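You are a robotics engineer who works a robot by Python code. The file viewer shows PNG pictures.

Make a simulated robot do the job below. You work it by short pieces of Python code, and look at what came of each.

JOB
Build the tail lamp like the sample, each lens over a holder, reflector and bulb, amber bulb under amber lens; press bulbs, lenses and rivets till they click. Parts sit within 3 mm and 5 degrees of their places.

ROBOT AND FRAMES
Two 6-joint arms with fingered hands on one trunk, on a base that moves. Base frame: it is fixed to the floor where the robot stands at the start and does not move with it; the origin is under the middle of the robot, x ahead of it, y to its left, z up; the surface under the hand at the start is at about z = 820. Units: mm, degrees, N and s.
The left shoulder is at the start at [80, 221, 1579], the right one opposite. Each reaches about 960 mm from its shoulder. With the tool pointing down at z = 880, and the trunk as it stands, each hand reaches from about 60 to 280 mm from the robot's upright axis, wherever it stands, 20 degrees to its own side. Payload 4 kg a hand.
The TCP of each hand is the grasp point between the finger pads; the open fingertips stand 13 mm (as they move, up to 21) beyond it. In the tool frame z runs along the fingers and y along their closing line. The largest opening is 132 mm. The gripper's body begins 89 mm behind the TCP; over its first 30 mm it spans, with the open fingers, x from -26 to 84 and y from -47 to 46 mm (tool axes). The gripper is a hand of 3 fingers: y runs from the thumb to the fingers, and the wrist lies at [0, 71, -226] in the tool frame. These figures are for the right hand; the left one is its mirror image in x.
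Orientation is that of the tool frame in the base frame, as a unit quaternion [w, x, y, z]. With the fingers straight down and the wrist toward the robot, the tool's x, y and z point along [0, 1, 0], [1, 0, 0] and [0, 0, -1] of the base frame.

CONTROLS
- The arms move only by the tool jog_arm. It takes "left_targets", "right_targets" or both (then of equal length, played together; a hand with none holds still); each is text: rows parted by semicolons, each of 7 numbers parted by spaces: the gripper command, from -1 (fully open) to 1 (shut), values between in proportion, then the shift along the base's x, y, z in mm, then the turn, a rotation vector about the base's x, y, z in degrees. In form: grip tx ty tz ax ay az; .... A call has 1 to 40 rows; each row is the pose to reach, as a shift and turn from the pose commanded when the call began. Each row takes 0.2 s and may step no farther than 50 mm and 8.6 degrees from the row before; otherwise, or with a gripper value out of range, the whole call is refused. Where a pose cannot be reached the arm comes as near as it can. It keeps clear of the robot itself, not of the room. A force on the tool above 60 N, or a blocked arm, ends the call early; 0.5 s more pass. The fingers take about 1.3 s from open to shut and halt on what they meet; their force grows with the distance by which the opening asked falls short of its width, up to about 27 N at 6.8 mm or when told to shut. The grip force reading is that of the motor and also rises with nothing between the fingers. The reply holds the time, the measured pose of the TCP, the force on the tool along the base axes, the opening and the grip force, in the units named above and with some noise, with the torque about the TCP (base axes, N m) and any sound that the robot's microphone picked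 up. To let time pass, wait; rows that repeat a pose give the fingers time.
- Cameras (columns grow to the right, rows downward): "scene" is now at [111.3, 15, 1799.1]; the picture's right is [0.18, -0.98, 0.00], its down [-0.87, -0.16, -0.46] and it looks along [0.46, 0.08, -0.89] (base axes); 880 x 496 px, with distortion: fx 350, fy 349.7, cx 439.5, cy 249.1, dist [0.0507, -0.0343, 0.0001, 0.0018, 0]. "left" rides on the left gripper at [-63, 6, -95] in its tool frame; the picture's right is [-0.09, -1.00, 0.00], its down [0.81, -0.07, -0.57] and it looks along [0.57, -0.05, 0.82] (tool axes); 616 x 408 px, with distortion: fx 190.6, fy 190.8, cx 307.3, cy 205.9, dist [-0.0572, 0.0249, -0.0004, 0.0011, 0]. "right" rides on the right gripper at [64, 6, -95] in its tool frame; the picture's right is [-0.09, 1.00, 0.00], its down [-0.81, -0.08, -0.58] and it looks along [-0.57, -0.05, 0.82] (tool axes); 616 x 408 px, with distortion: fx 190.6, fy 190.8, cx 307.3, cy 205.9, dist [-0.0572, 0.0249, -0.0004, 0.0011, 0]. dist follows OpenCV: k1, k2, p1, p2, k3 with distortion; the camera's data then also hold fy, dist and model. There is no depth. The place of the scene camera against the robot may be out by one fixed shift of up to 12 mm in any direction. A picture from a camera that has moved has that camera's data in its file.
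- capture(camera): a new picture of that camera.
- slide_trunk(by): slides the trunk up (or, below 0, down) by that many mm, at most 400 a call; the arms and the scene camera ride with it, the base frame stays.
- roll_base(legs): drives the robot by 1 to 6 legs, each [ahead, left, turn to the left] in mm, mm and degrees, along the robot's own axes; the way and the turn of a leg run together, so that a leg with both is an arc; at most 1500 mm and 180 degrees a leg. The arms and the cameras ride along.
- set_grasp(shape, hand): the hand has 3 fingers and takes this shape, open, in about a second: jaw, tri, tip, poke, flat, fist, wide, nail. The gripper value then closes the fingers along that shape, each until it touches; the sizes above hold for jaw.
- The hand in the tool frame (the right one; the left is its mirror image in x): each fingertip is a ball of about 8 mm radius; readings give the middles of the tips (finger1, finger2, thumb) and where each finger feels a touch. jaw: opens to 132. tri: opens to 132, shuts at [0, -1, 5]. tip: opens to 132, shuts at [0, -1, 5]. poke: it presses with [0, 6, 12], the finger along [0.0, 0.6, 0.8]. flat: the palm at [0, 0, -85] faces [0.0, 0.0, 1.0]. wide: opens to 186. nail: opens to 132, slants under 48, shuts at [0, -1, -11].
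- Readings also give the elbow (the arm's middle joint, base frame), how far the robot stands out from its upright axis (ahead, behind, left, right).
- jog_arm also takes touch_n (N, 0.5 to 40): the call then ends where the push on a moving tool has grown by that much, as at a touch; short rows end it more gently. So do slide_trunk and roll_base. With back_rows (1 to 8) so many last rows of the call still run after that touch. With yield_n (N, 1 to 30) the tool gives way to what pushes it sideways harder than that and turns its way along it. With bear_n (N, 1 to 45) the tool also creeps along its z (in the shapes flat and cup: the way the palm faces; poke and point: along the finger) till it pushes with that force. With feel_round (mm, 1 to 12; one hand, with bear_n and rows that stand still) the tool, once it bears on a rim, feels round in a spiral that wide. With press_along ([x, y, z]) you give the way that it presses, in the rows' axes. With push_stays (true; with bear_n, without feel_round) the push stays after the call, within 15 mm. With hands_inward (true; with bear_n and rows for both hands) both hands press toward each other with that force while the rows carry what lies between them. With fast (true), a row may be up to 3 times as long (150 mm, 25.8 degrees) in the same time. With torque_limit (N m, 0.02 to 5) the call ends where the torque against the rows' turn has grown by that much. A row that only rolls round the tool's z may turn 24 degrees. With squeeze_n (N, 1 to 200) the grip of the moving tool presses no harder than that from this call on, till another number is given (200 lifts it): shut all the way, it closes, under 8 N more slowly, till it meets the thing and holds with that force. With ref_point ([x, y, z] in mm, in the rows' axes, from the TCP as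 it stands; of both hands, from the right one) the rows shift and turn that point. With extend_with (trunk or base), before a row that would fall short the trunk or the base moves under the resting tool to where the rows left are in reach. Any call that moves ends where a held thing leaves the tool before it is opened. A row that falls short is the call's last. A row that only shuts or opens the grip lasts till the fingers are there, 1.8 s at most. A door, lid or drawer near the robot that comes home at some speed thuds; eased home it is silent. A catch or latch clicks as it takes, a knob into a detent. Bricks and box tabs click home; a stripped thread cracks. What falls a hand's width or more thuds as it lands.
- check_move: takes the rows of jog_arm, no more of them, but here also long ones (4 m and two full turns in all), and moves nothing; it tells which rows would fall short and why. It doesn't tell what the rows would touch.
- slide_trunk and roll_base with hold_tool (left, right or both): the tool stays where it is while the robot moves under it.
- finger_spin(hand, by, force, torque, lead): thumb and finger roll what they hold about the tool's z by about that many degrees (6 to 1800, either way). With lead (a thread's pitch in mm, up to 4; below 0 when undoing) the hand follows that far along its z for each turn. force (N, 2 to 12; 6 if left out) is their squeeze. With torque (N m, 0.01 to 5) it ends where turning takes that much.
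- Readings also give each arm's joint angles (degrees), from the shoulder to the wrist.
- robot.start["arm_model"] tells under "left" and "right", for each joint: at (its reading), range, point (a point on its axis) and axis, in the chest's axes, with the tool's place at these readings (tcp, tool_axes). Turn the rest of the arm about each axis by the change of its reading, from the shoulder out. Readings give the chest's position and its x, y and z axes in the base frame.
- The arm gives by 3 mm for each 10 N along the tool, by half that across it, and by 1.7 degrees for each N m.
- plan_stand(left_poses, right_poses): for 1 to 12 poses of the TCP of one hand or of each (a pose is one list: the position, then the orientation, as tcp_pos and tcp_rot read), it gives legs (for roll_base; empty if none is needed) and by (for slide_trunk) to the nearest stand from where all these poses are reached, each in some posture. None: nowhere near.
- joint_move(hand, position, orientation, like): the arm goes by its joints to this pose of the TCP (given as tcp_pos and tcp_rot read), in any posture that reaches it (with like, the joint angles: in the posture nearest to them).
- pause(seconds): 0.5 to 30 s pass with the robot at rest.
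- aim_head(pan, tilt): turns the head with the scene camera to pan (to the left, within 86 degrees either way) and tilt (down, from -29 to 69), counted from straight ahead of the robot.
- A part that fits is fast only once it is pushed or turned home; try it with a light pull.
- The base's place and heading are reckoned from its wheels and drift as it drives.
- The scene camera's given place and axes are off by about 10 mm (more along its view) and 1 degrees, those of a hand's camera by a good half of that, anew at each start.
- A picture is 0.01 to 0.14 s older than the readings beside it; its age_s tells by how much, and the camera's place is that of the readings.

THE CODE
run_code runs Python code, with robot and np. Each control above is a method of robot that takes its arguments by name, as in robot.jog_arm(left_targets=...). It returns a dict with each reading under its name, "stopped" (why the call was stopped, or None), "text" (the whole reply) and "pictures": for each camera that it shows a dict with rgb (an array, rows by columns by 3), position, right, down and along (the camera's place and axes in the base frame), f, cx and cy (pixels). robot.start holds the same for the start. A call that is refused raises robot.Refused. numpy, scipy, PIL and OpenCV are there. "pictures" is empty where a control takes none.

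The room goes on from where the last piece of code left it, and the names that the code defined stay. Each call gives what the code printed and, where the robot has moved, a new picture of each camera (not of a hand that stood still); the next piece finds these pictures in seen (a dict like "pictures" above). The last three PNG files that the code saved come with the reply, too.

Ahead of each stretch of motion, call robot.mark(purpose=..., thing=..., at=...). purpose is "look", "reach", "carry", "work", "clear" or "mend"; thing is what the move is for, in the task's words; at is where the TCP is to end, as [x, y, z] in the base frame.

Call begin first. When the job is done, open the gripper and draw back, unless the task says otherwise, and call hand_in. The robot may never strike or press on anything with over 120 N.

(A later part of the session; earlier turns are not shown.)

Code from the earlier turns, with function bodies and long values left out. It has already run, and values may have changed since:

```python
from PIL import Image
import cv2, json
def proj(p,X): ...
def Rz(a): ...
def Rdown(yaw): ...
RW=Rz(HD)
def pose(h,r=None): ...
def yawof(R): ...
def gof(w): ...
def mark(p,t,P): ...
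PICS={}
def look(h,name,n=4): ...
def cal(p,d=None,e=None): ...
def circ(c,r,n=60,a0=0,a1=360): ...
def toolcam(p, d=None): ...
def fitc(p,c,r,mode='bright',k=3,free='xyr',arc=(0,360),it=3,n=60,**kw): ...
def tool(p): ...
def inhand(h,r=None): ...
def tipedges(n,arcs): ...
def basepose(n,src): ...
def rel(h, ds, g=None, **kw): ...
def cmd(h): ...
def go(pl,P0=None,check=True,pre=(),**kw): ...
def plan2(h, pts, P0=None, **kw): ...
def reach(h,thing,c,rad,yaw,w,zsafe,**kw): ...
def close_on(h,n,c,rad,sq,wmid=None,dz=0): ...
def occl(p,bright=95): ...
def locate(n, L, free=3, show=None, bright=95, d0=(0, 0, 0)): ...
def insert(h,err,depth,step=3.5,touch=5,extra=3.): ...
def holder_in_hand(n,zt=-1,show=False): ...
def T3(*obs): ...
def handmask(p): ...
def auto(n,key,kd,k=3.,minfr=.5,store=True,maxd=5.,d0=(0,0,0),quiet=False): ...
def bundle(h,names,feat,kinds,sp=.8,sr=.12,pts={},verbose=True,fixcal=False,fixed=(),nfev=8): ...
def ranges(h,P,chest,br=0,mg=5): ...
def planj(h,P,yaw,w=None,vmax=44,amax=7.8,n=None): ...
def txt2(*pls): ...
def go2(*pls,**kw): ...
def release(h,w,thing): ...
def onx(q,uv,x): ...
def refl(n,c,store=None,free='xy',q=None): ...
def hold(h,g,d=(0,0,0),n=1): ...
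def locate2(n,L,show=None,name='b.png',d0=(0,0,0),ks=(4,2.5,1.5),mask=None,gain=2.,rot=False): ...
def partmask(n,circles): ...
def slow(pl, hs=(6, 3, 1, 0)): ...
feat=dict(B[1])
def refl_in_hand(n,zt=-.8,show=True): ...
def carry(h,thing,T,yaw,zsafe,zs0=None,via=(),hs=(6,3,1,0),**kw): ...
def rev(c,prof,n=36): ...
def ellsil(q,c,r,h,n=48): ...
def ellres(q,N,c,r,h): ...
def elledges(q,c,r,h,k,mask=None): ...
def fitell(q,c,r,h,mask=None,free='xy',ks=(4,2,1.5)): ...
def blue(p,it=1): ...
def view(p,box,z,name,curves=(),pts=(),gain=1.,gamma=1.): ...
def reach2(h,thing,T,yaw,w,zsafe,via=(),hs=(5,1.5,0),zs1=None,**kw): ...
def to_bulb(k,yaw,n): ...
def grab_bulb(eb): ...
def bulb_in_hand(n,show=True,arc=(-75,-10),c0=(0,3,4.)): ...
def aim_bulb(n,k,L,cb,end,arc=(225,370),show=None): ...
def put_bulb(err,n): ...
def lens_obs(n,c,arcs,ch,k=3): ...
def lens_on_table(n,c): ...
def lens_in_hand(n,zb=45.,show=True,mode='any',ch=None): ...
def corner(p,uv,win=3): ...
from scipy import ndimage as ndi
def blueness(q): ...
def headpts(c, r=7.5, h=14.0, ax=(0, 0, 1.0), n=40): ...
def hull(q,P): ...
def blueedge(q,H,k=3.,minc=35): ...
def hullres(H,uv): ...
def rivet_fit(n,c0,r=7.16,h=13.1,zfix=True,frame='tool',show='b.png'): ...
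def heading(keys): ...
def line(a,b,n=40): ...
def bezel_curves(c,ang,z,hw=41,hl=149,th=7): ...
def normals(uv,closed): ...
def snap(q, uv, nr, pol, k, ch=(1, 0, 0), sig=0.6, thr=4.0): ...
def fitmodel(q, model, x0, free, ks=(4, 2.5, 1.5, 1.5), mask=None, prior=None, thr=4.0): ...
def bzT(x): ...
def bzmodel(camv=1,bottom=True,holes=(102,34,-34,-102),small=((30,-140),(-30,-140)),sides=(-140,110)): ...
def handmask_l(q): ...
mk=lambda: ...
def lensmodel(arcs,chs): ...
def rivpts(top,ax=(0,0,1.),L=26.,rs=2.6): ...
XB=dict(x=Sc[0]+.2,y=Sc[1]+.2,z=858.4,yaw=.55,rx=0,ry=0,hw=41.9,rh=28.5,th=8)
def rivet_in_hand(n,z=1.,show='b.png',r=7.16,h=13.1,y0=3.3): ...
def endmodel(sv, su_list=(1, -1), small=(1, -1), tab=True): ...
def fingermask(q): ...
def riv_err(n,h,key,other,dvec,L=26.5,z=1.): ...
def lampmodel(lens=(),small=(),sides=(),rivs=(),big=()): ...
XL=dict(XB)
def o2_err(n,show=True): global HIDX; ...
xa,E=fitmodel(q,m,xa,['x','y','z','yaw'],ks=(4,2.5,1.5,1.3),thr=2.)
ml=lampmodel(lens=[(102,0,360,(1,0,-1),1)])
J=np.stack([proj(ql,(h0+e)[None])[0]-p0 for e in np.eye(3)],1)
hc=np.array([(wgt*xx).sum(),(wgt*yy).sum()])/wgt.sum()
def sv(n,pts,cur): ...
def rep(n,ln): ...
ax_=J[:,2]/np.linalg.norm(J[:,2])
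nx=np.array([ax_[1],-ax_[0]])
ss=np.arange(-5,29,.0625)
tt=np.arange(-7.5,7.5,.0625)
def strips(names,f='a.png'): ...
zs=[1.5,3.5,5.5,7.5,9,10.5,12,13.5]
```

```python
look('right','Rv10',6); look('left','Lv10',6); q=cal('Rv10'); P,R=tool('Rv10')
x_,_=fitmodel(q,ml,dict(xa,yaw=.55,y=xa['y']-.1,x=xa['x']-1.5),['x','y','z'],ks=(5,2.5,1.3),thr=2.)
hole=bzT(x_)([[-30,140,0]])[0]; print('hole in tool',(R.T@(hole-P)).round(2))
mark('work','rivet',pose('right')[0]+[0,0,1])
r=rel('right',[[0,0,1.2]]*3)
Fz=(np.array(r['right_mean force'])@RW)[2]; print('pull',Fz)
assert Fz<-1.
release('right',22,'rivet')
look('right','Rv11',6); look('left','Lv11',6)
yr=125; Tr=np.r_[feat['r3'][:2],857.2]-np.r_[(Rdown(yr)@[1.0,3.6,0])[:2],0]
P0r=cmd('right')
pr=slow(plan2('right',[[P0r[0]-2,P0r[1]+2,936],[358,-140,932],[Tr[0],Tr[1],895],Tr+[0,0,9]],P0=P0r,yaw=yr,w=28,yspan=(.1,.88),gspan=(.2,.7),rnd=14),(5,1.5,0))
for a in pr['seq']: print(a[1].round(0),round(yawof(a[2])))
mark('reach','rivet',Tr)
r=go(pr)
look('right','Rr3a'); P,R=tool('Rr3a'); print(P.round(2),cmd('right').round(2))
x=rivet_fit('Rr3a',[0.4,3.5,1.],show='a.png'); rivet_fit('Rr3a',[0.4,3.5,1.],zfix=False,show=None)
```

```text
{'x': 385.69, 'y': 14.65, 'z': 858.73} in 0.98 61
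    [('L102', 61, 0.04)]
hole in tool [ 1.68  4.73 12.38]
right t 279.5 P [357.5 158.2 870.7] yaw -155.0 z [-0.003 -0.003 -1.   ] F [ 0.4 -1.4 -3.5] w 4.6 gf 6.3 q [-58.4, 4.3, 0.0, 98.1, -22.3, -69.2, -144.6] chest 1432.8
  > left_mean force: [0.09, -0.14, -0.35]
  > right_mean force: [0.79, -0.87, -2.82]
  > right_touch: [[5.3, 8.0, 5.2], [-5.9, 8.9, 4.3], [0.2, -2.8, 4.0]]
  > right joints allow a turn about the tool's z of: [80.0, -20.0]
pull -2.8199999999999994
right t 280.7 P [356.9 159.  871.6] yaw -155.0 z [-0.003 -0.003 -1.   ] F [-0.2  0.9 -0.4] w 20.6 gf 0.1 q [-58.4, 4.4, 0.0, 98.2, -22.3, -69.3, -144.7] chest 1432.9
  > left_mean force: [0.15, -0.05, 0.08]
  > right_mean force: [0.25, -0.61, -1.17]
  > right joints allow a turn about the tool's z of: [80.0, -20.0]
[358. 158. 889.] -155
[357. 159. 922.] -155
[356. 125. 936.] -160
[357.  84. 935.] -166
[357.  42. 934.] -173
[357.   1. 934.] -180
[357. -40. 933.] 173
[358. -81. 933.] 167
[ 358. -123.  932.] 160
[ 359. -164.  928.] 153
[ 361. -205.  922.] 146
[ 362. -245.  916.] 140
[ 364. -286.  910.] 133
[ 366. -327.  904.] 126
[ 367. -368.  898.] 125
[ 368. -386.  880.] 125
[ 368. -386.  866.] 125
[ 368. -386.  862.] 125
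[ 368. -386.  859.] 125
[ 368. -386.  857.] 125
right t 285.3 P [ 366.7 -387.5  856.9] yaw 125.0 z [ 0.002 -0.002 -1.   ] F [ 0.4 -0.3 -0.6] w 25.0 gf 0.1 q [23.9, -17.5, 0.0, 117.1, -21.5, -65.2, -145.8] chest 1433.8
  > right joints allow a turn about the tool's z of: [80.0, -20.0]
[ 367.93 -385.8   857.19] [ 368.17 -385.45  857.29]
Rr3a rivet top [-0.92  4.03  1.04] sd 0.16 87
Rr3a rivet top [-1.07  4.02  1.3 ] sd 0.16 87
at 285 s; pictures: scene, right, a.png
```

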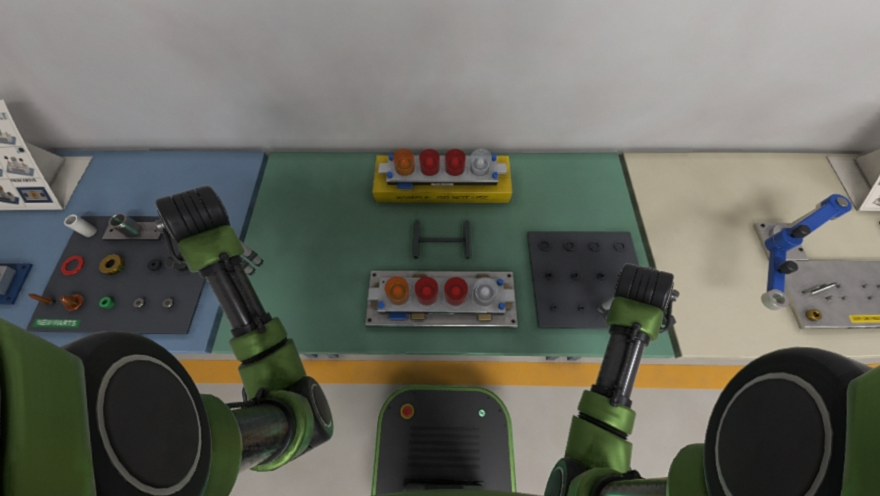

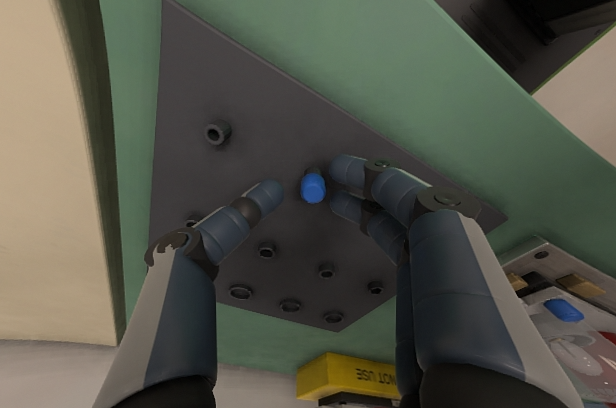

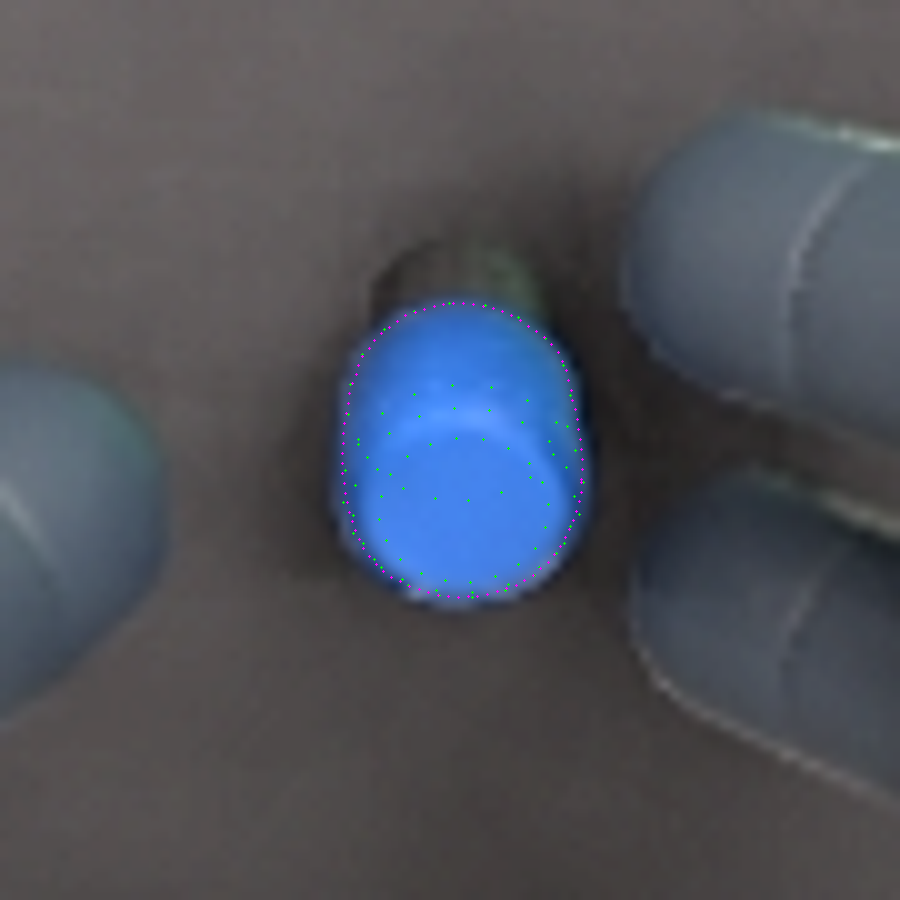

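```python
mark('reach','rivet',pose('right')[0])
dr=pose('right')[1]@np.array([-1.4,0.1,0]); dr[2]=-0.3
r=rel('right',[dr],g=gof(19))
look('right','Rr3b'); x=rivet_fit('Rr3b',[0.4,3.9,.9],show=None)
if abs(x[0]-.4)<.55 and abs(x[1]-3.9)<.8:
    r=rel('right',[[0,0,0]],g=1.,squeeze_n=6); print(r['right_fingertips'])
    look('right','Rr3c'); xr=rivet_in_hand('Rr3c',z=.8,y0=4)
```

```text
right t 286.0 P [ 367.7 -384.9  856.8] yaw 125.0 z [ 0.002 -0.002 -1.   ] F [-0.  -0.6  0.1] w 19.2 gf 0.0 q [23.5, -17.3, 0.0, 116.9, -21.7, -65.3, -145.4] chest 1433.8
  > right joints allow a turn about the tool's z of: [80.0, -20.0]
Rr3b rivet top [1.14 4.02 0.9 ] sd 0.27 82
at 286 s; pictures: scene, right
```

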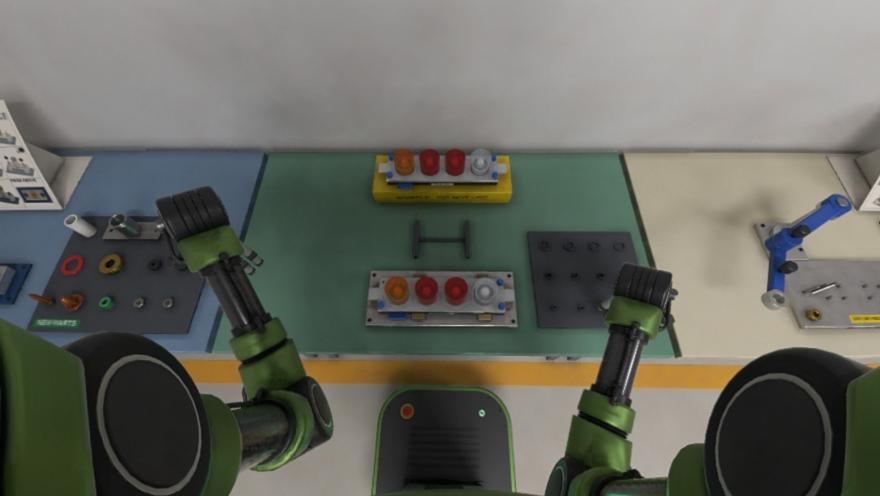

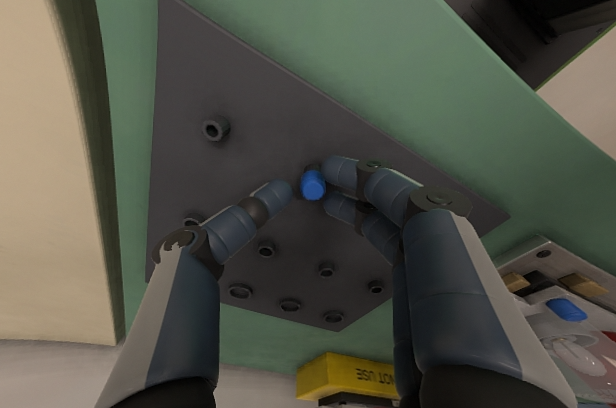

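```python
dr=pose('right')[1]@np.array([0.6,0,0]); dr[2]=0
r=rel('right',[dr,dr],g=[gof(19),1.],squeeze_n=6); print(r['right_fingertips'])
look('right','Rr3c',6); xr=rivet_in_hand('Rr3c',z=.8,y0=4)
# how far the hand moved, from the empty tube beside it
def tube(n):
    q=cal(n); P,R=tool(n); c,r_,uv,e,fr=fitc(q,np.r_[feat['r4'][:2],843.],3.3,'dark',k=3,free='xy',n=24); return (R.T@(c-P)).round(2),fr
for n in('Rr3a','Rr3b','Rr3c'): print(n,tube(n))
```

```text
right t 287.4 P [ 367.7 -384.9  856.8] yaw 125.0 z [ 0.002 -0.002 -1.   ] F [-0.2 -0.1  0.5] w 6.6 gf 4.3 q [23.5, -17.3, 0.0, 116.9, -21.7, -65.3, -145.4] chest 1433.8
  > right_touch: [[6.6, 7.7, 5.3], [-5.3, 8.5, 4.9], [-0.5, -3.7, 4.1]]
  > right joints allow a turn about the tool's z of: [80.0, -20.0]
[[11.7, 11.1, 4.8], [-11.8, 12.1, 5.1], [0.7, -10.6, 3.5]]
Rr3c rivet top [0.22 3.34] tilt y -0.7 sd 0.22 37
Rr3a (array([ 35.33, -49.01,  14.41]), np.float64(1.0))
Rr3b (array([ 37.28, -49.55,  15.44]), np.float64(1.0))
Rr3c (array([ 37.33, -49.62,  15.43]), np.float64(1.0))
at 287 s; pictures: scene, right, b.png
```

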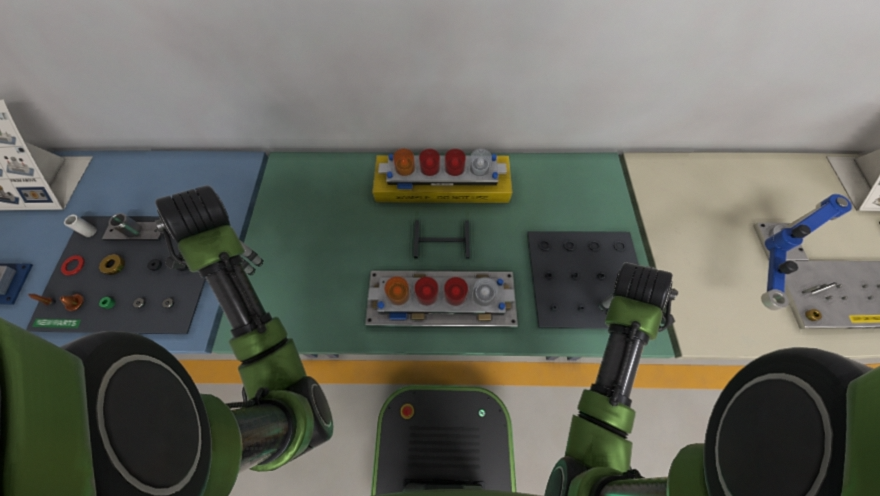

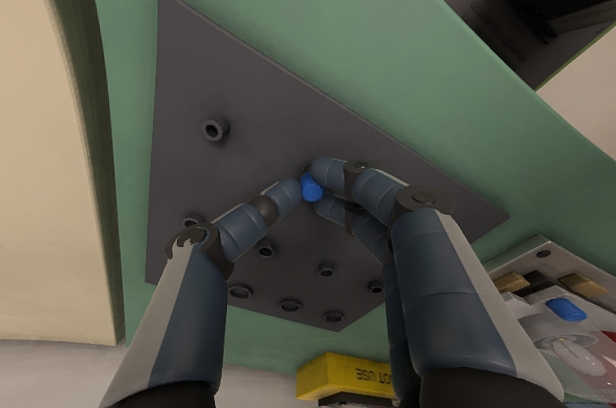

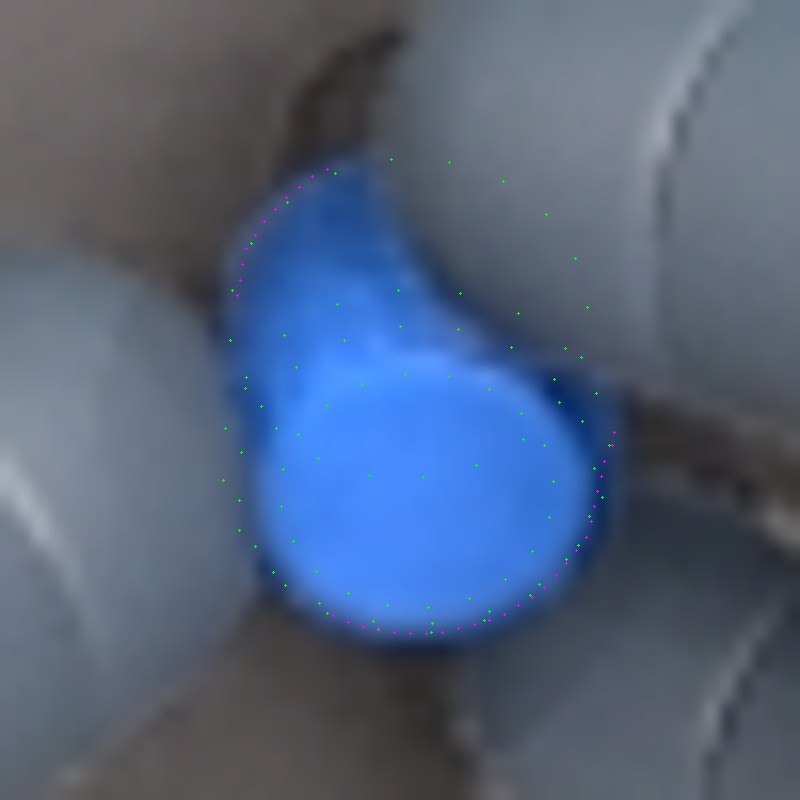

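```python
def lum_edge(n,c,r,h,a0,a1,zoff=0):
    q=toolcam(n); C=circ(np.array([c[0],c[1],c[2]+h]),r,14,a0,a1); uv=proj(q,C); nr=normals(uv,False); nr*=np.sign(((uv-proj(q,np.array([[c[0],c[1],c[2]+h]])))*nr).sum(1))[:,None]
    out=[]
    for ch in((-1,0,1),(0,0,1)):
        e,ok=snap(q,uv,nr,-1,2.,ch=ch); out.append(np.where(ok,((e-uv)*nr).sum(1),np.nan))
    return np.array(out),uv
for n in('Rr3b','Rr3c'):
    o,uv=lum_edge(n,[1.14,4.02,.9],7.16,13.1,-85,-15); print(n); print(o.round(2))
ims=[view(toolcam(n),(295,160,330,205),15,None,[circ(np.array([1.14,4.02,14.]),7.16,40)],gain=1.8) for n in('Rr3b','Rr3c')]
Image.fromarray(np.hstack([np.array(i) for i in ims])).save('a.png')
th=np.radians(np.linspace(-85,-15,14)); print('if slid',((-.92*np.cos(th)*.85-.68*np.sin(th))*190/125).round(2))
```

```text
Rr3b
[[ 0.   -0.12 -0.12 -0.12 -0.25 -0.25 -0.12 -0.12  0.    0.    0.    0.
   0.    0.  ]
 [ 0.25  0.37  0.62  0.75  0.87  0.62  0.62  0.12  0.37  0.25  0.25  0.5
   0.5   0.25]]
Rr3c
[[ 0.62  0.5   0.5   0.5   0.5   0.25  0.   -0.12 -0.12 -0.12 -0.25 -0.37
  -0.37 -0.37]
 [ 1.25  1.37  1.5   1.37  1.12  0.87  0.62  0.37  0.25  0.12  0.   -0.12
  -0.37 -0.12]]
if slid [ 0.93  0.8   0.67  0.54  0.39  0.25  0.1  -0.05 -0.19 -0.34 -0.48 -0.62
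 -0.75 -0.88]
at 287 s; pictures: a.png
```

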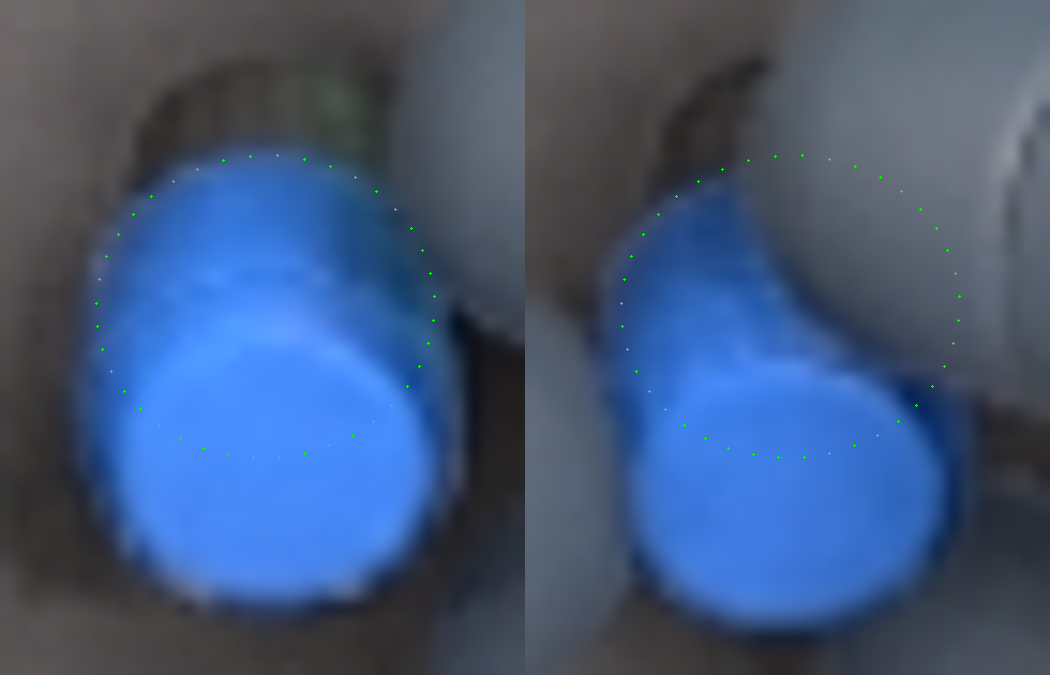

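```python
yr=134; Tr=np.r_[feat['o4'][:2],886.5]-np.r_[(Rdown(yr)@[.8,3.3,0])[:2],0]+[-.3,.6,0]
P0r=cmd('right'); R0=pose('right')[1]
pr=slow(plan2('right',[[P0r[0],P0r[1],905],[385,-170,944],[Tr[0]+6,Tr[1]+8,944],Tr+[0,0,7]],P0=P0r,yaw=yr,yspan=(.08,.88),rnd=16),(3,1,0))
seq=[(1.,P0r+[0,0,9],R0),(1.,P0r+[0,0,24],R0)]+pr['seq'][1:]
# keep the wrist in its range while high over the lenses
out=[]
for g_,P_,R_ in seq:
    extra=np.interp(P_[1],[-330,0],[0,1])*np.interp(P_[2],[900,944],[0,8]); out.append((g_,P_,Rz(extra)@R_))
pr['seq']=out
for a in pr['seq']: print(a[1].round(0),round(yawof(a[2])))
mark('carry','rivet',Tr)
r=go(pr)
look('right','Rw1',6); look('left','Lw1',6); q=cal('Rw1'); P,R=tool('Rw1'); print(P)
xr=rivet_in_hand('Rw1',z=.8,y0=3.5,show=None)
tip=P+R@[xr[0]+.5,xr[1],24.5]
view(q,(200,0,450,250),4.4,'a.png',bezel_curves([XB['x'],XB['y']+1],XB['yaw'],858.4,41.9,149,8)+[circ(tip,2.4,12),circ(np.r_[feat['s1'][:2],901.8],27.3)],gain=1.4)
ql=cal('Lw1'); u,v=proj(ql,tip[None])[0]
view(ql,(int(u)-36,int(v)-22,int(u)+24,int(v)+28),18,'b.png',[circ(tip,2.3,8)],gain=2.)
```

```text
[ 368. -385.  866.] 125
[ 368. -385.  881.] 125
[ 369. -376.  904.] 125
[ 372. -336.  914.] 126
[ 375. -295.  921.] 127
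[ 379. -254.  929.] 128
[ 382. -213.  936.] 130
[ 385. -171.  943.] 132
[ 390. -130.  944.] 134
[394. -88. 944.] 136
[399. -47. 944.] 138
[404.  -5. 944.] 140
[409.  37. 944.] 140
[414.  78. 944.] 141
[419. 120. 944.] 142
[422. 158. 935.] 140
[419. 155. 907.] 135
[417. 153. 894.] 134
[417. 153. 890.] 134
[417. 153. 888.] 134
[417. 153. 887.] 134
right t 291.9 P [417.4 153.5 887.9] yaw 134.3 z [-0.004  0.001 -1.   ] F [-1.1  0.8 -0.5] w 6.6 gf 3.7 q [-55.8, 20.7, 0.0, 78.8, -40.4, -104.6, -87.1] chest 1432.9
  > right_touch: [[6.7, 7.5, 4.6], [-6.0, 8.2, 5.5], [-0.9, -4.8, 3.9]]
  > right joints allow a turn about the tool's z of: [20.0, -80.0]
[417.66222542 154.93137395 888.22821476]
Rw1 rivet top [-0.09  3.21] tilt y 2.1 sd 0.21 37
at 292 s; pictures: scene, right, a.png, b.png
```

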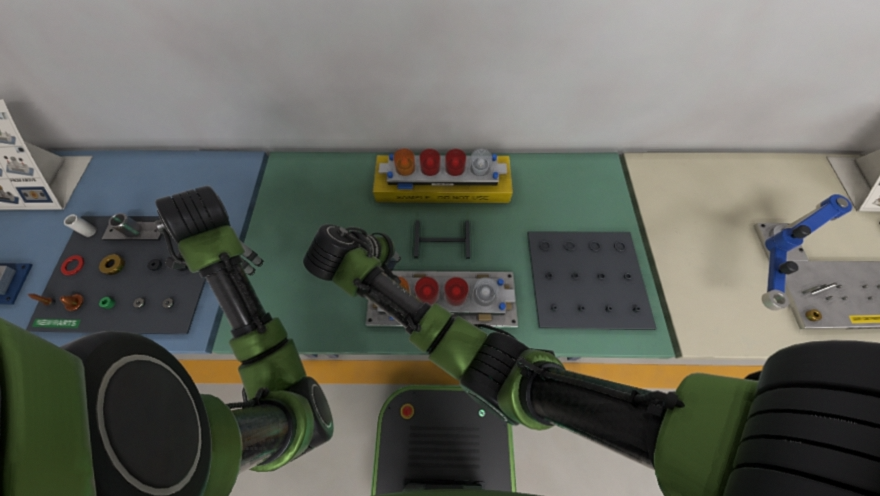

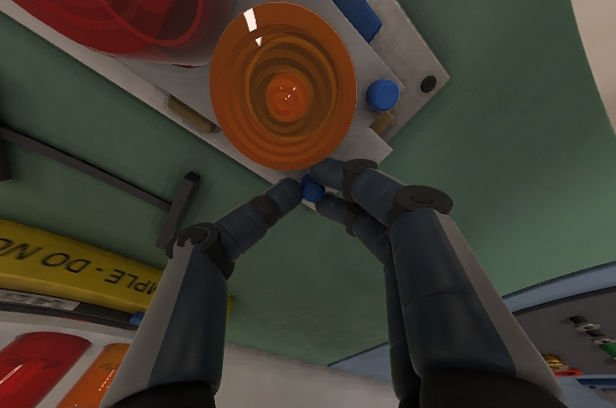

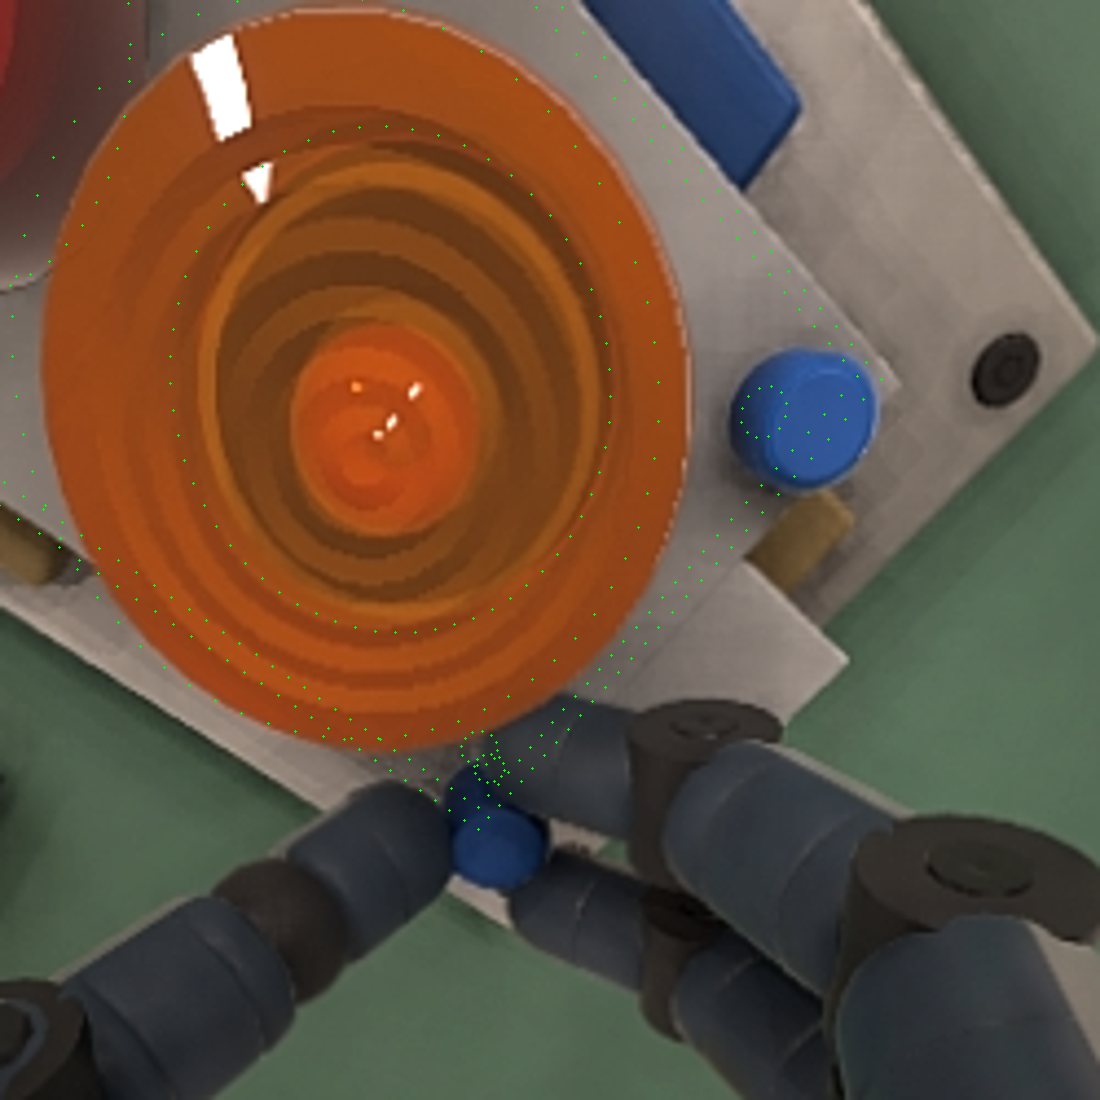

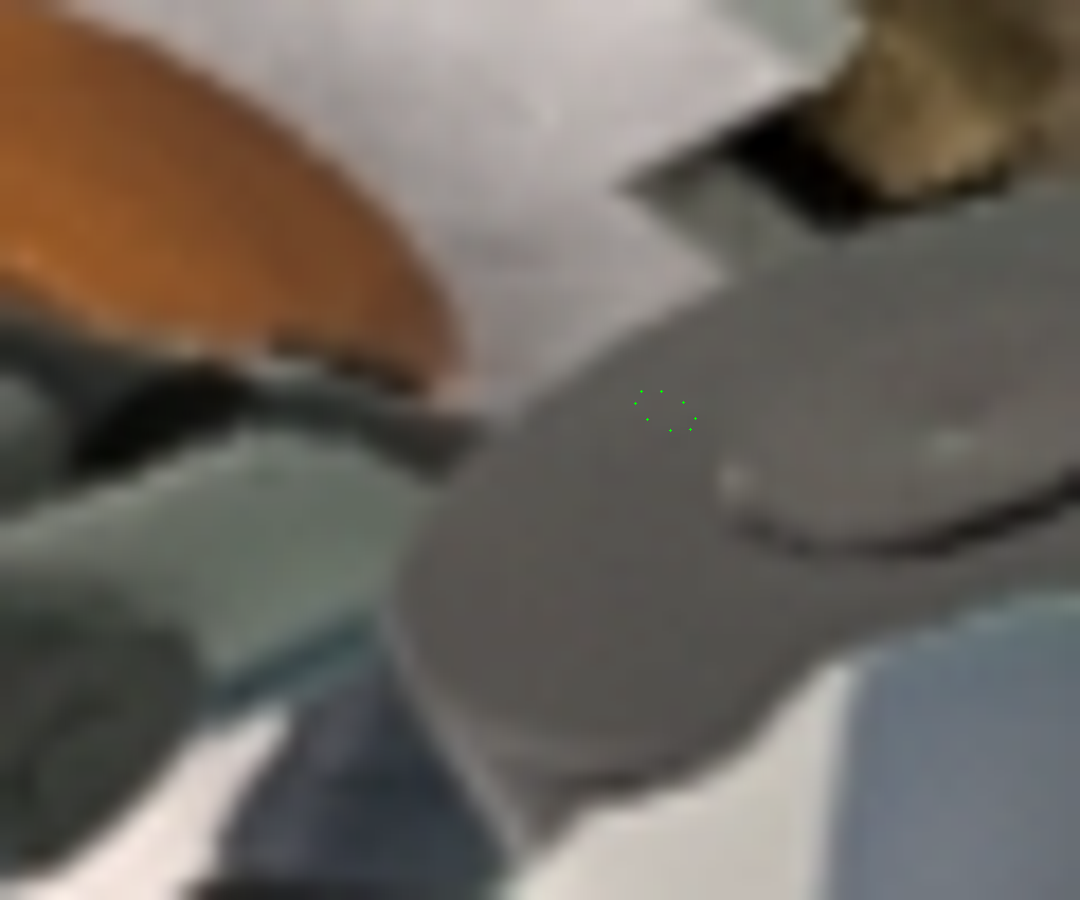

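```python
def o4_err(n,bot=None):
    q=cal(n); P,R=tool(n)
    x_,_=fitmodel(q,ml,dict(XL,x=385,y=14.5,z=858.4,yaw=.55,rl=27.15),['x','y','z'],ks=(7,3,1.3),thr=2.)
    h1=bzT(x_)([[30,140,0]])[0]
    c1=rivet_fit(n,bzT(x_)([[-30,140,13.1]])[0],frame='W',show=None); h2=c1+Rz(.55)@[60,0,-13.1]
    print('P',P.round(2),'cmd',cmd('right').round(2),'hole in tool: lens',(R.T@(h1-P)).round(2),'rivet',(R.T@(h2-P)).round(2)); return R.T@(h1-P),R.T@(h2-P),R
hl_,hr_,R=o4_err('Rw1')
th=np.radians(np.linspace(-85,-15,14)); ref=lum_edge('Rr3b',[1.14,4.02,.9],7.16,13.1,-85,-15)[0][0]
for n in('Rr3c','Rw1','Rr4e','Rv4','Rv5','Rv2','Rv1'):
    o=lum_edge(n,[1.14,4.02,.9],7.16,13.1,-85,-15)[0][0]-np.nanmean(ref); ok=~np.isnan(o)
    A=np.c_[np.cos(th)*.85,np.sin(th)]*190/125; s=np.linalg.lstsq(A[ok],o[ok],rcond=None)[0]
    print(n,o.round(1),'bottom',(s+[1.14,4.02]).round(2),'top',rivet_in_hand(n,z=.8,show=None)[:2].round(2))
ims=[view(toolcam(n),(295,160,330,205),15,None,[circ(np.array([.2,3.3,14.]),7.16,40)],gain=g_) for n,g_ in(('Rr3c',1.8),('Rw1',2.6))]
Image.fromarray(np.hstack([np.array(i) for i in ims])).save('a.png')
```

```text
{'x': 385.43, 'y': 16.17, 'z': 859.64} in 1.0 66
    [('L102', 66, 0.05)]
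Rw1 rivet top [353.88 156.74 872.72] sd 0.32 83
P [417.66 154.93 888.23] cmd [417.36 153.07 886.62] hole in tool: lens [ 1.49  3.53 28.59] rivet [ 1.03  4.3  28.62]
Rr3c rivet top [0.22 3.34] tilt y -0.7 sd 0.22 37
Rr3c [ 0.7  0.6  0.6  0.6  0.6  0.3  0.1 -0.  -0.  -0.  -0.2 -0.3 -0.3 -0.3] bottom [0.64 3.52] top [0.22 3.34]
Rw1 rivet top [-0.09  3.21] tilt y 2.1 sd 0.21 37
Rw1 [ 0.5  0.1 -0.2 -0.3 -0.4 -0.8 -1.  -1.2 -1.  -1.2 -1.4 -1.4 -1.4  nan] bottom [-0.29  3.77] top [-0.09  3.21]
Rr4e rivet top [0.49 4.13] tilt y -0.5 sd 0.14 37
Rr4e [-0.2 -0.3 -0.3 -0.3 -0.4 -0.5 -0.7 -0.5 -0.5 -0.5 -0.7 -0.7 -0.5 -0.7] bottom [0.65 4.12] top [0.49 4.13]
Rv4 rivet top [0.23 4.  ] tilt y -3.8 sd 0.2 29
Rv4 [ 0.8  1.   0.8  0.6  0.3  0.2  0.1 -0.2 -0.4 -0.5 -0.7  nan  nan  nan] bottom [-0.02  3.26] top [0.23 4.  ]
Rv5 rivet top [0.12 3.8 ] tilt y -2.8 sd 0.18 32
Rv5 [ 0.5  0.7  0.6  0.5  0.6 -0.  -0.2 -0.3 -0.4 -0.8 -0.9 -0.9  nan  nan] bottom [-0.03  3.39] top [0.12 3.8 ]
Rv2 rivet top [0.6  3.01] tilt y -0.9 sd 0.18 37
Rv2 [1.5 1.6 1.6 1.3 1.2 1.1 0.8 0.7 0.6 0.3 0.3 0.3 0.6 0.7] bottom [0.96 3.07] top [0.6  3.01]
Rv1 rivet top [0.57 2.99] tilt y -0.7 sd 0.21 37
Rv1 [1.6 1.6 1.5 1.3 1.2 1.1 1.1 0.8 0.5 0.3 0.3 0.3 0.3 0.7] bottom [0.91 3.03] top [0.57 2.99]
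at 292 s; pictures: scene, a.png
```

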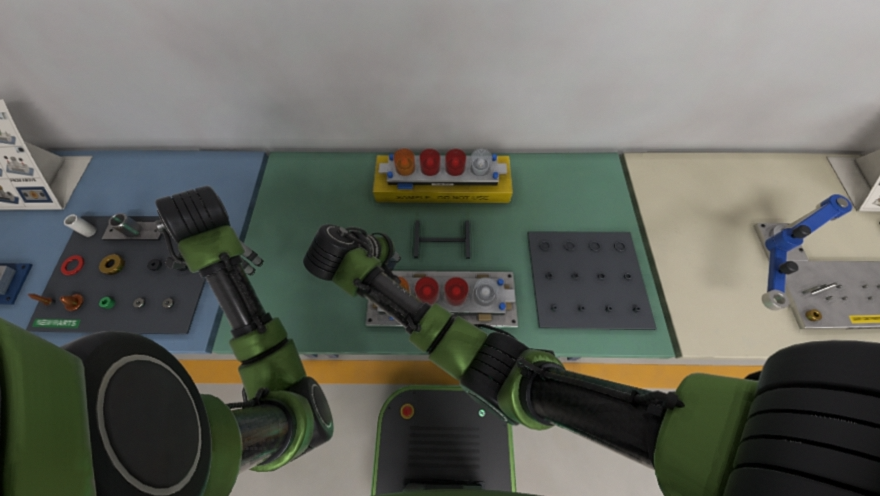

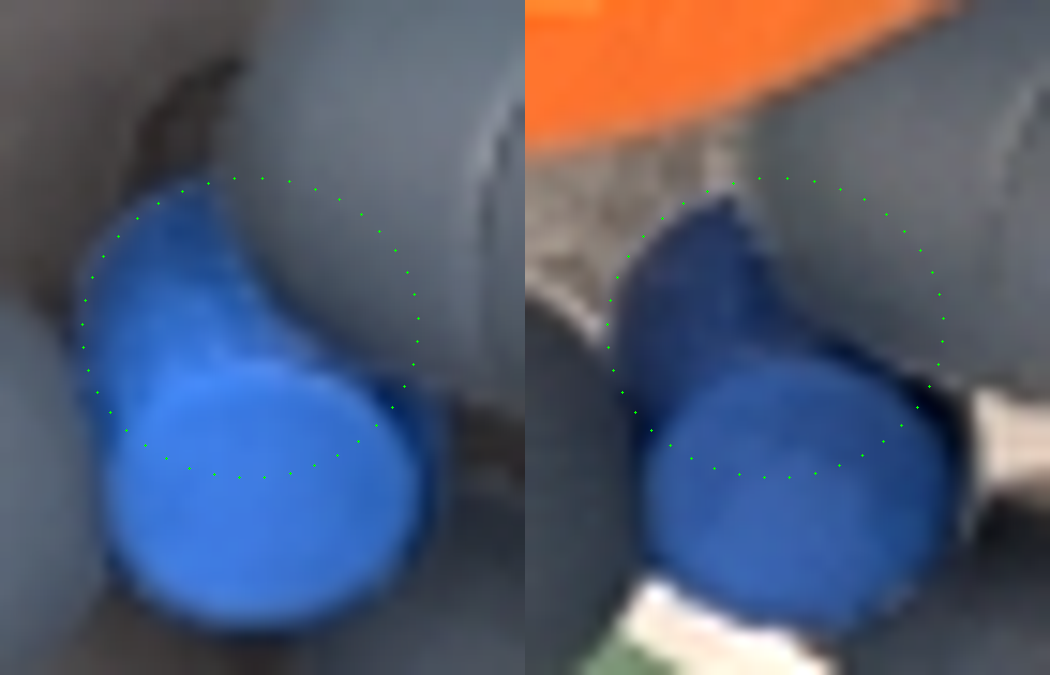

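```python
c=R@np.array([.4,.3,0]); mark('work','rivet',[417,153,871])
zs=[1.2,2.4,3.6,4.8,6,7.5,9.5,11.5,13,14.5,16,17.5]
r=rel('right',[[c[0],c[1],-z] for z in zs],touch_n=3.5)
look('right','Rw2',6); hl_,hr_,R=o4_err('Rw2')
```

```text
right t 295.1 P [417.6 153.6 872.1] yaw 134.4 z [-0.004  0.001 -1.   ] F [0.2 0.9 1. ] w 6.3 gf 6.4 q [-55.8, 20.5, 0.0, 76.4, -40.0, -102.7, -85.4] chest 1432.8
  > right_touch: [[6.3, 7.5, 4.3], [-7.0, 8.6, 4.7], [0.3, -3.6, 3.9]]
  > right joints allow a turn about the tool's z of: [20.0, -80.0]
  > heard: snap
  > stopped in row 12 (right hand): the force on the tool changed by as much as was asked; the commanded pose now lies on the row's line, as far along as the tool got
  STOPPED stopped in row 12 (right hand): the force on the tool changed by as much as was asked; the commanded pose now lies on the row's line, as far along as the tool got
{'x': 387.39, 'y': 15.01, 'z': 858.83} in 1.0 60
    [('L102', 60, 0.04)]
Rw2 rivet top [355.8  155.63 871.91] sd 0.38 92
P [418.76 153.76 871.3 ] cmd [417.1  153.45 871.15] hole in tool: lens [ 0.87  2.94 12.48] rivet [ 0.41  3.77 12.51]
at 295 s; pictures: scene, right
```

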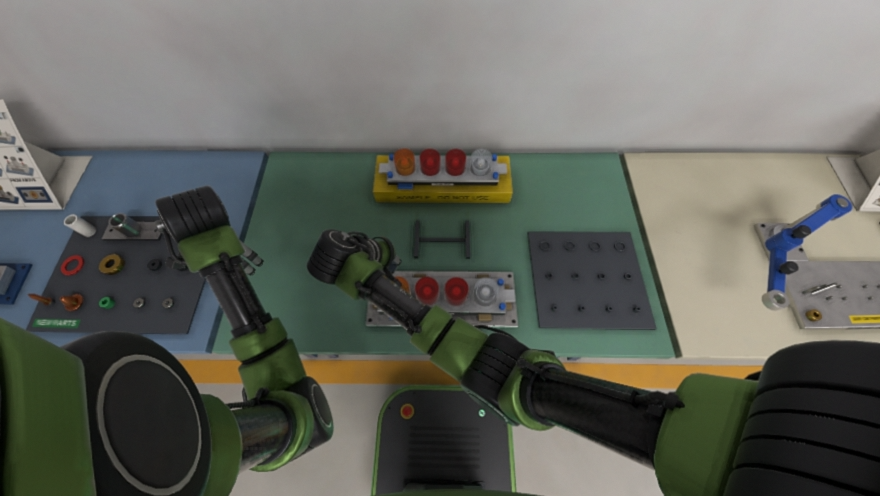

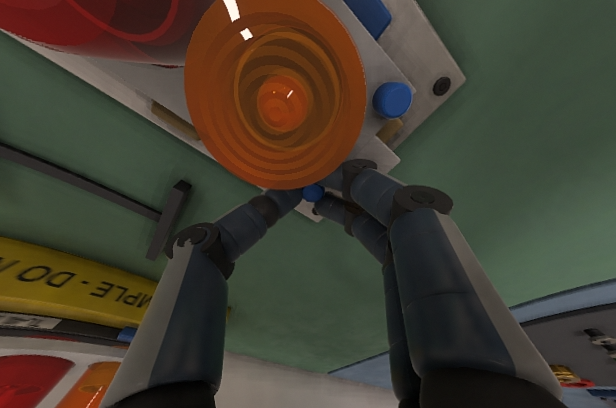

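```python
mark('work','rivet',pose('right')[0]+[0,0,1])
r=rel('right',[[0,0,1.3]]*3)
Fz=(np.array(r['right_mean force'])@RW)[2]; print('pull',Fz)
assert Fz<-1.
release('right',22,'rivet')
P0r=cmd('right'); Tr=np.array([410.,-270,990])
pr=plan2('right',[[P0r[0]+1,P0r[1]+1,905],[P0r[0]+14,P0r[1]+6,948],[430,0,965],Tr],P0=P0r,yaw=150,w=110,gspan=(.3,.9),rnd=16)
R0=pose('right')[1]; n=len(pr['seq']); ys=np.interp(np.arange(n),[0,1,3,6,n-1],[0,0,10,15,16])
pr['seq']=[(g,P_,Rz(y)@R0) for (g,P_,_),y in zip(pr['seq'],ys)]
for a in pr['seq']: print(a[1].round(0),round(yawof(a[2])),round(a[0],2))
mark('clear','tail lamp',Tr)
r=go(pr)
look('right','Rend',6); look('left','Lend',6)
sc=np.mean([robot.capture(camera='scene')['pictures']['scene']['rgb'].astype(float) for i in range(6)],0).astype(np.uint8)
Image.fromarray(sc).crop((350,135,535,340)).resize((1110,1230),Image.BICUBIC).save('a.png')
```

```text
right t 296.1 P [417.  154.3 871.2] yaw 134.4 z [-0.002  0.002 -1.   ] F [ 0.7  0.8 -2.4] w 6.4 gf 6.3 q [-55.8, 20.4, 0.0, 76.6, -40.1, -102.8, -85.4] chest 1432.8
  > left_mean force: [0.22, -0.12, 0.1]
  > right_mean force: [0.07, 0.96, -2.24]
  > right_touch: [[5.3, 6.8, 4.8], [-6.8, 8.1, 5.4], [-0.4, -3.6, 3.8]]
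  > right joints allow a turn about the tool's z of: [20.0, -80.0]
pull -2.2399999999999998
right t 297.3 P [416.7 154.1 873.7] yaw 134.4 z [-0.002  0.002 -1.   ] F [-0.5  0.2 -0.4] w 21.9 gf 0.1 q [-55.8, 20.5, 0.0, 76.6, -40.1, -102.9, -85.5] chest 1432.9
  > left_mean force: [-0.01, 0.11, -0.06]
  > right_mean force: [0.05, 0.45, -0.97]
  > right joints allow a turn about the tool's z of: [20.0, -80.0]
[417. 154. 889.] 134 0.67
[423. 156. 921.] 134 0.67
[431. 139. 950.] 139 0.67
[430.  98. 955.] 144 0.67
[430.  57. 959.] 146 0.57
[430.  16. 963.] 148 0.39
[428. -25. 967.] 149 0.2
[425. -66. 971.] 150 0.02
[ 422. -106.  975.] 150 -0.16
[ 419. -147.  979.] 150 -0.34
[ 416. -188.  982.] 150 -0.52
[ 413. -229.  986.] 150 -0.67
[ 411. -256.  989.] 150 -0.67
[ 410. -270.  990.] 150 -0.67
right t 300.6 P [ 410.6 -268.9  990.8] yaw 150.1 z [ 0.001  0.004 -1.   ] F [-0.   0.2 -0.1] w 110.4 gf 0.0 q [3.2, -11.4, 0.0, 135.1, -16.8, -86.9, -157.7] chest 1432.4
  > right joints allow a turn about the tool's z of: [50.0, -10.0]
at 301 s; pictures: scene, right, a.png
```

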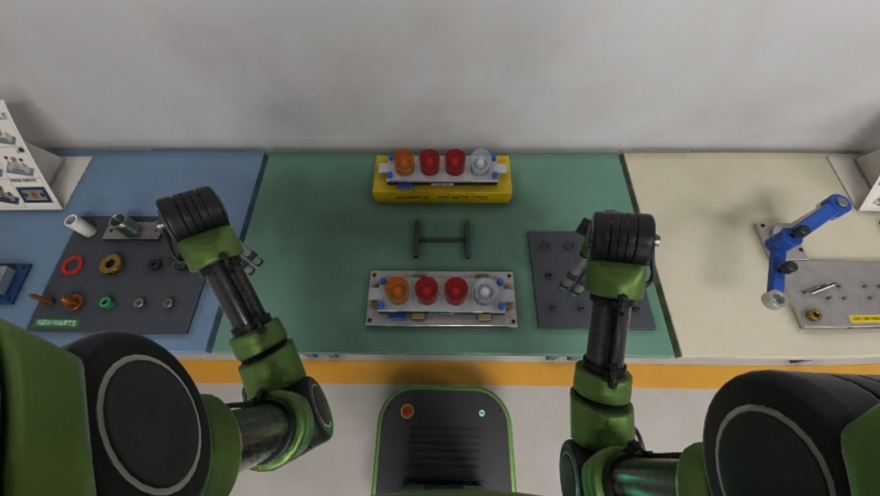

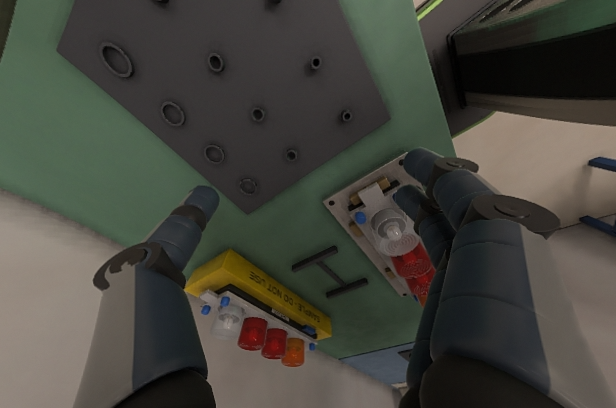

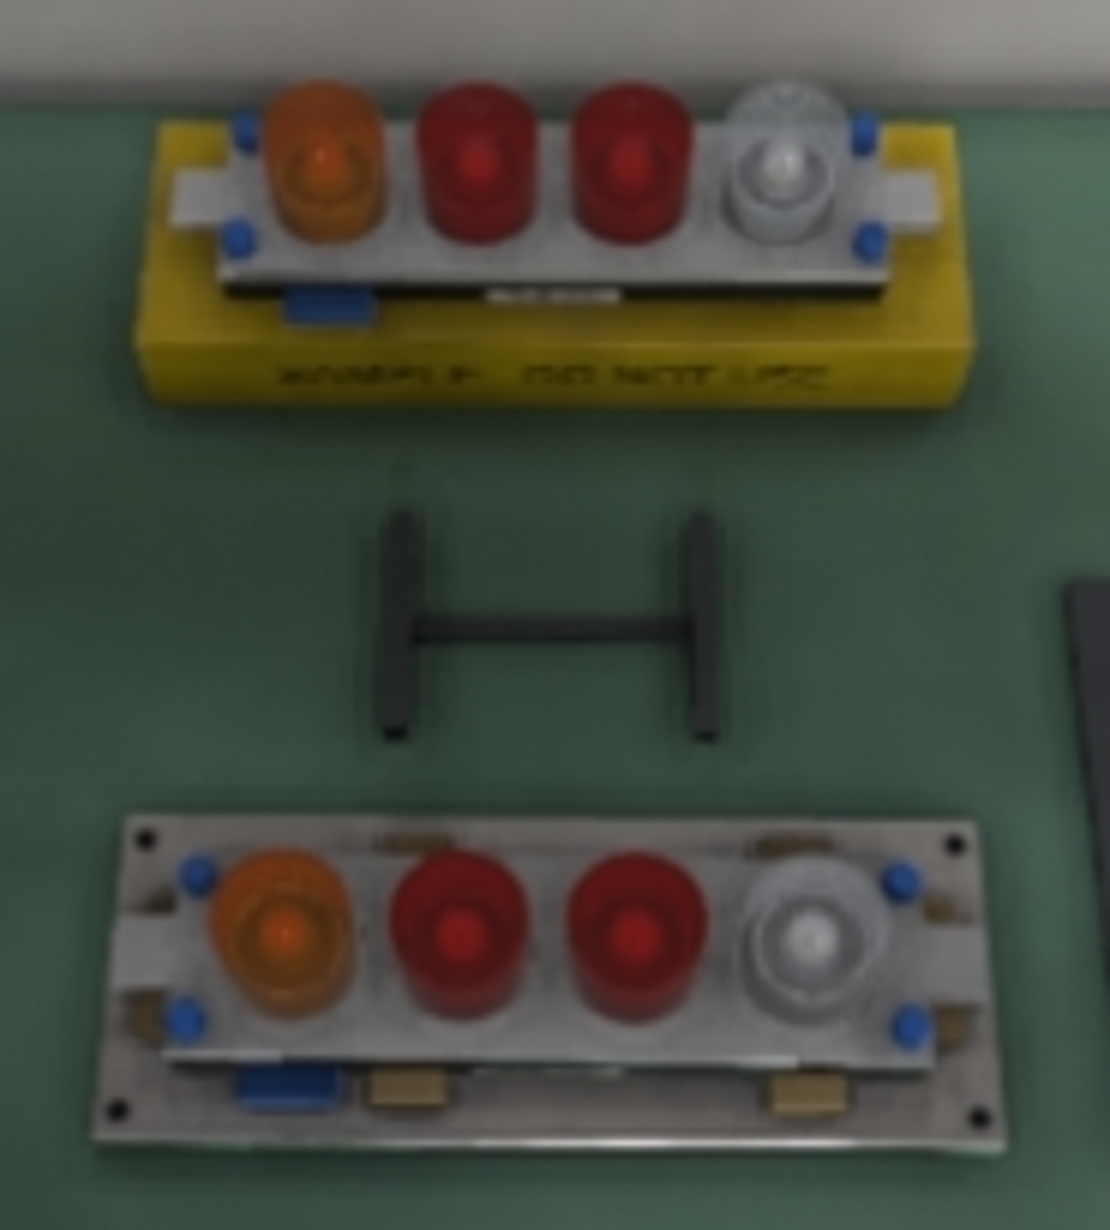

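Request:
hand_in()

```text
Handed in.
```

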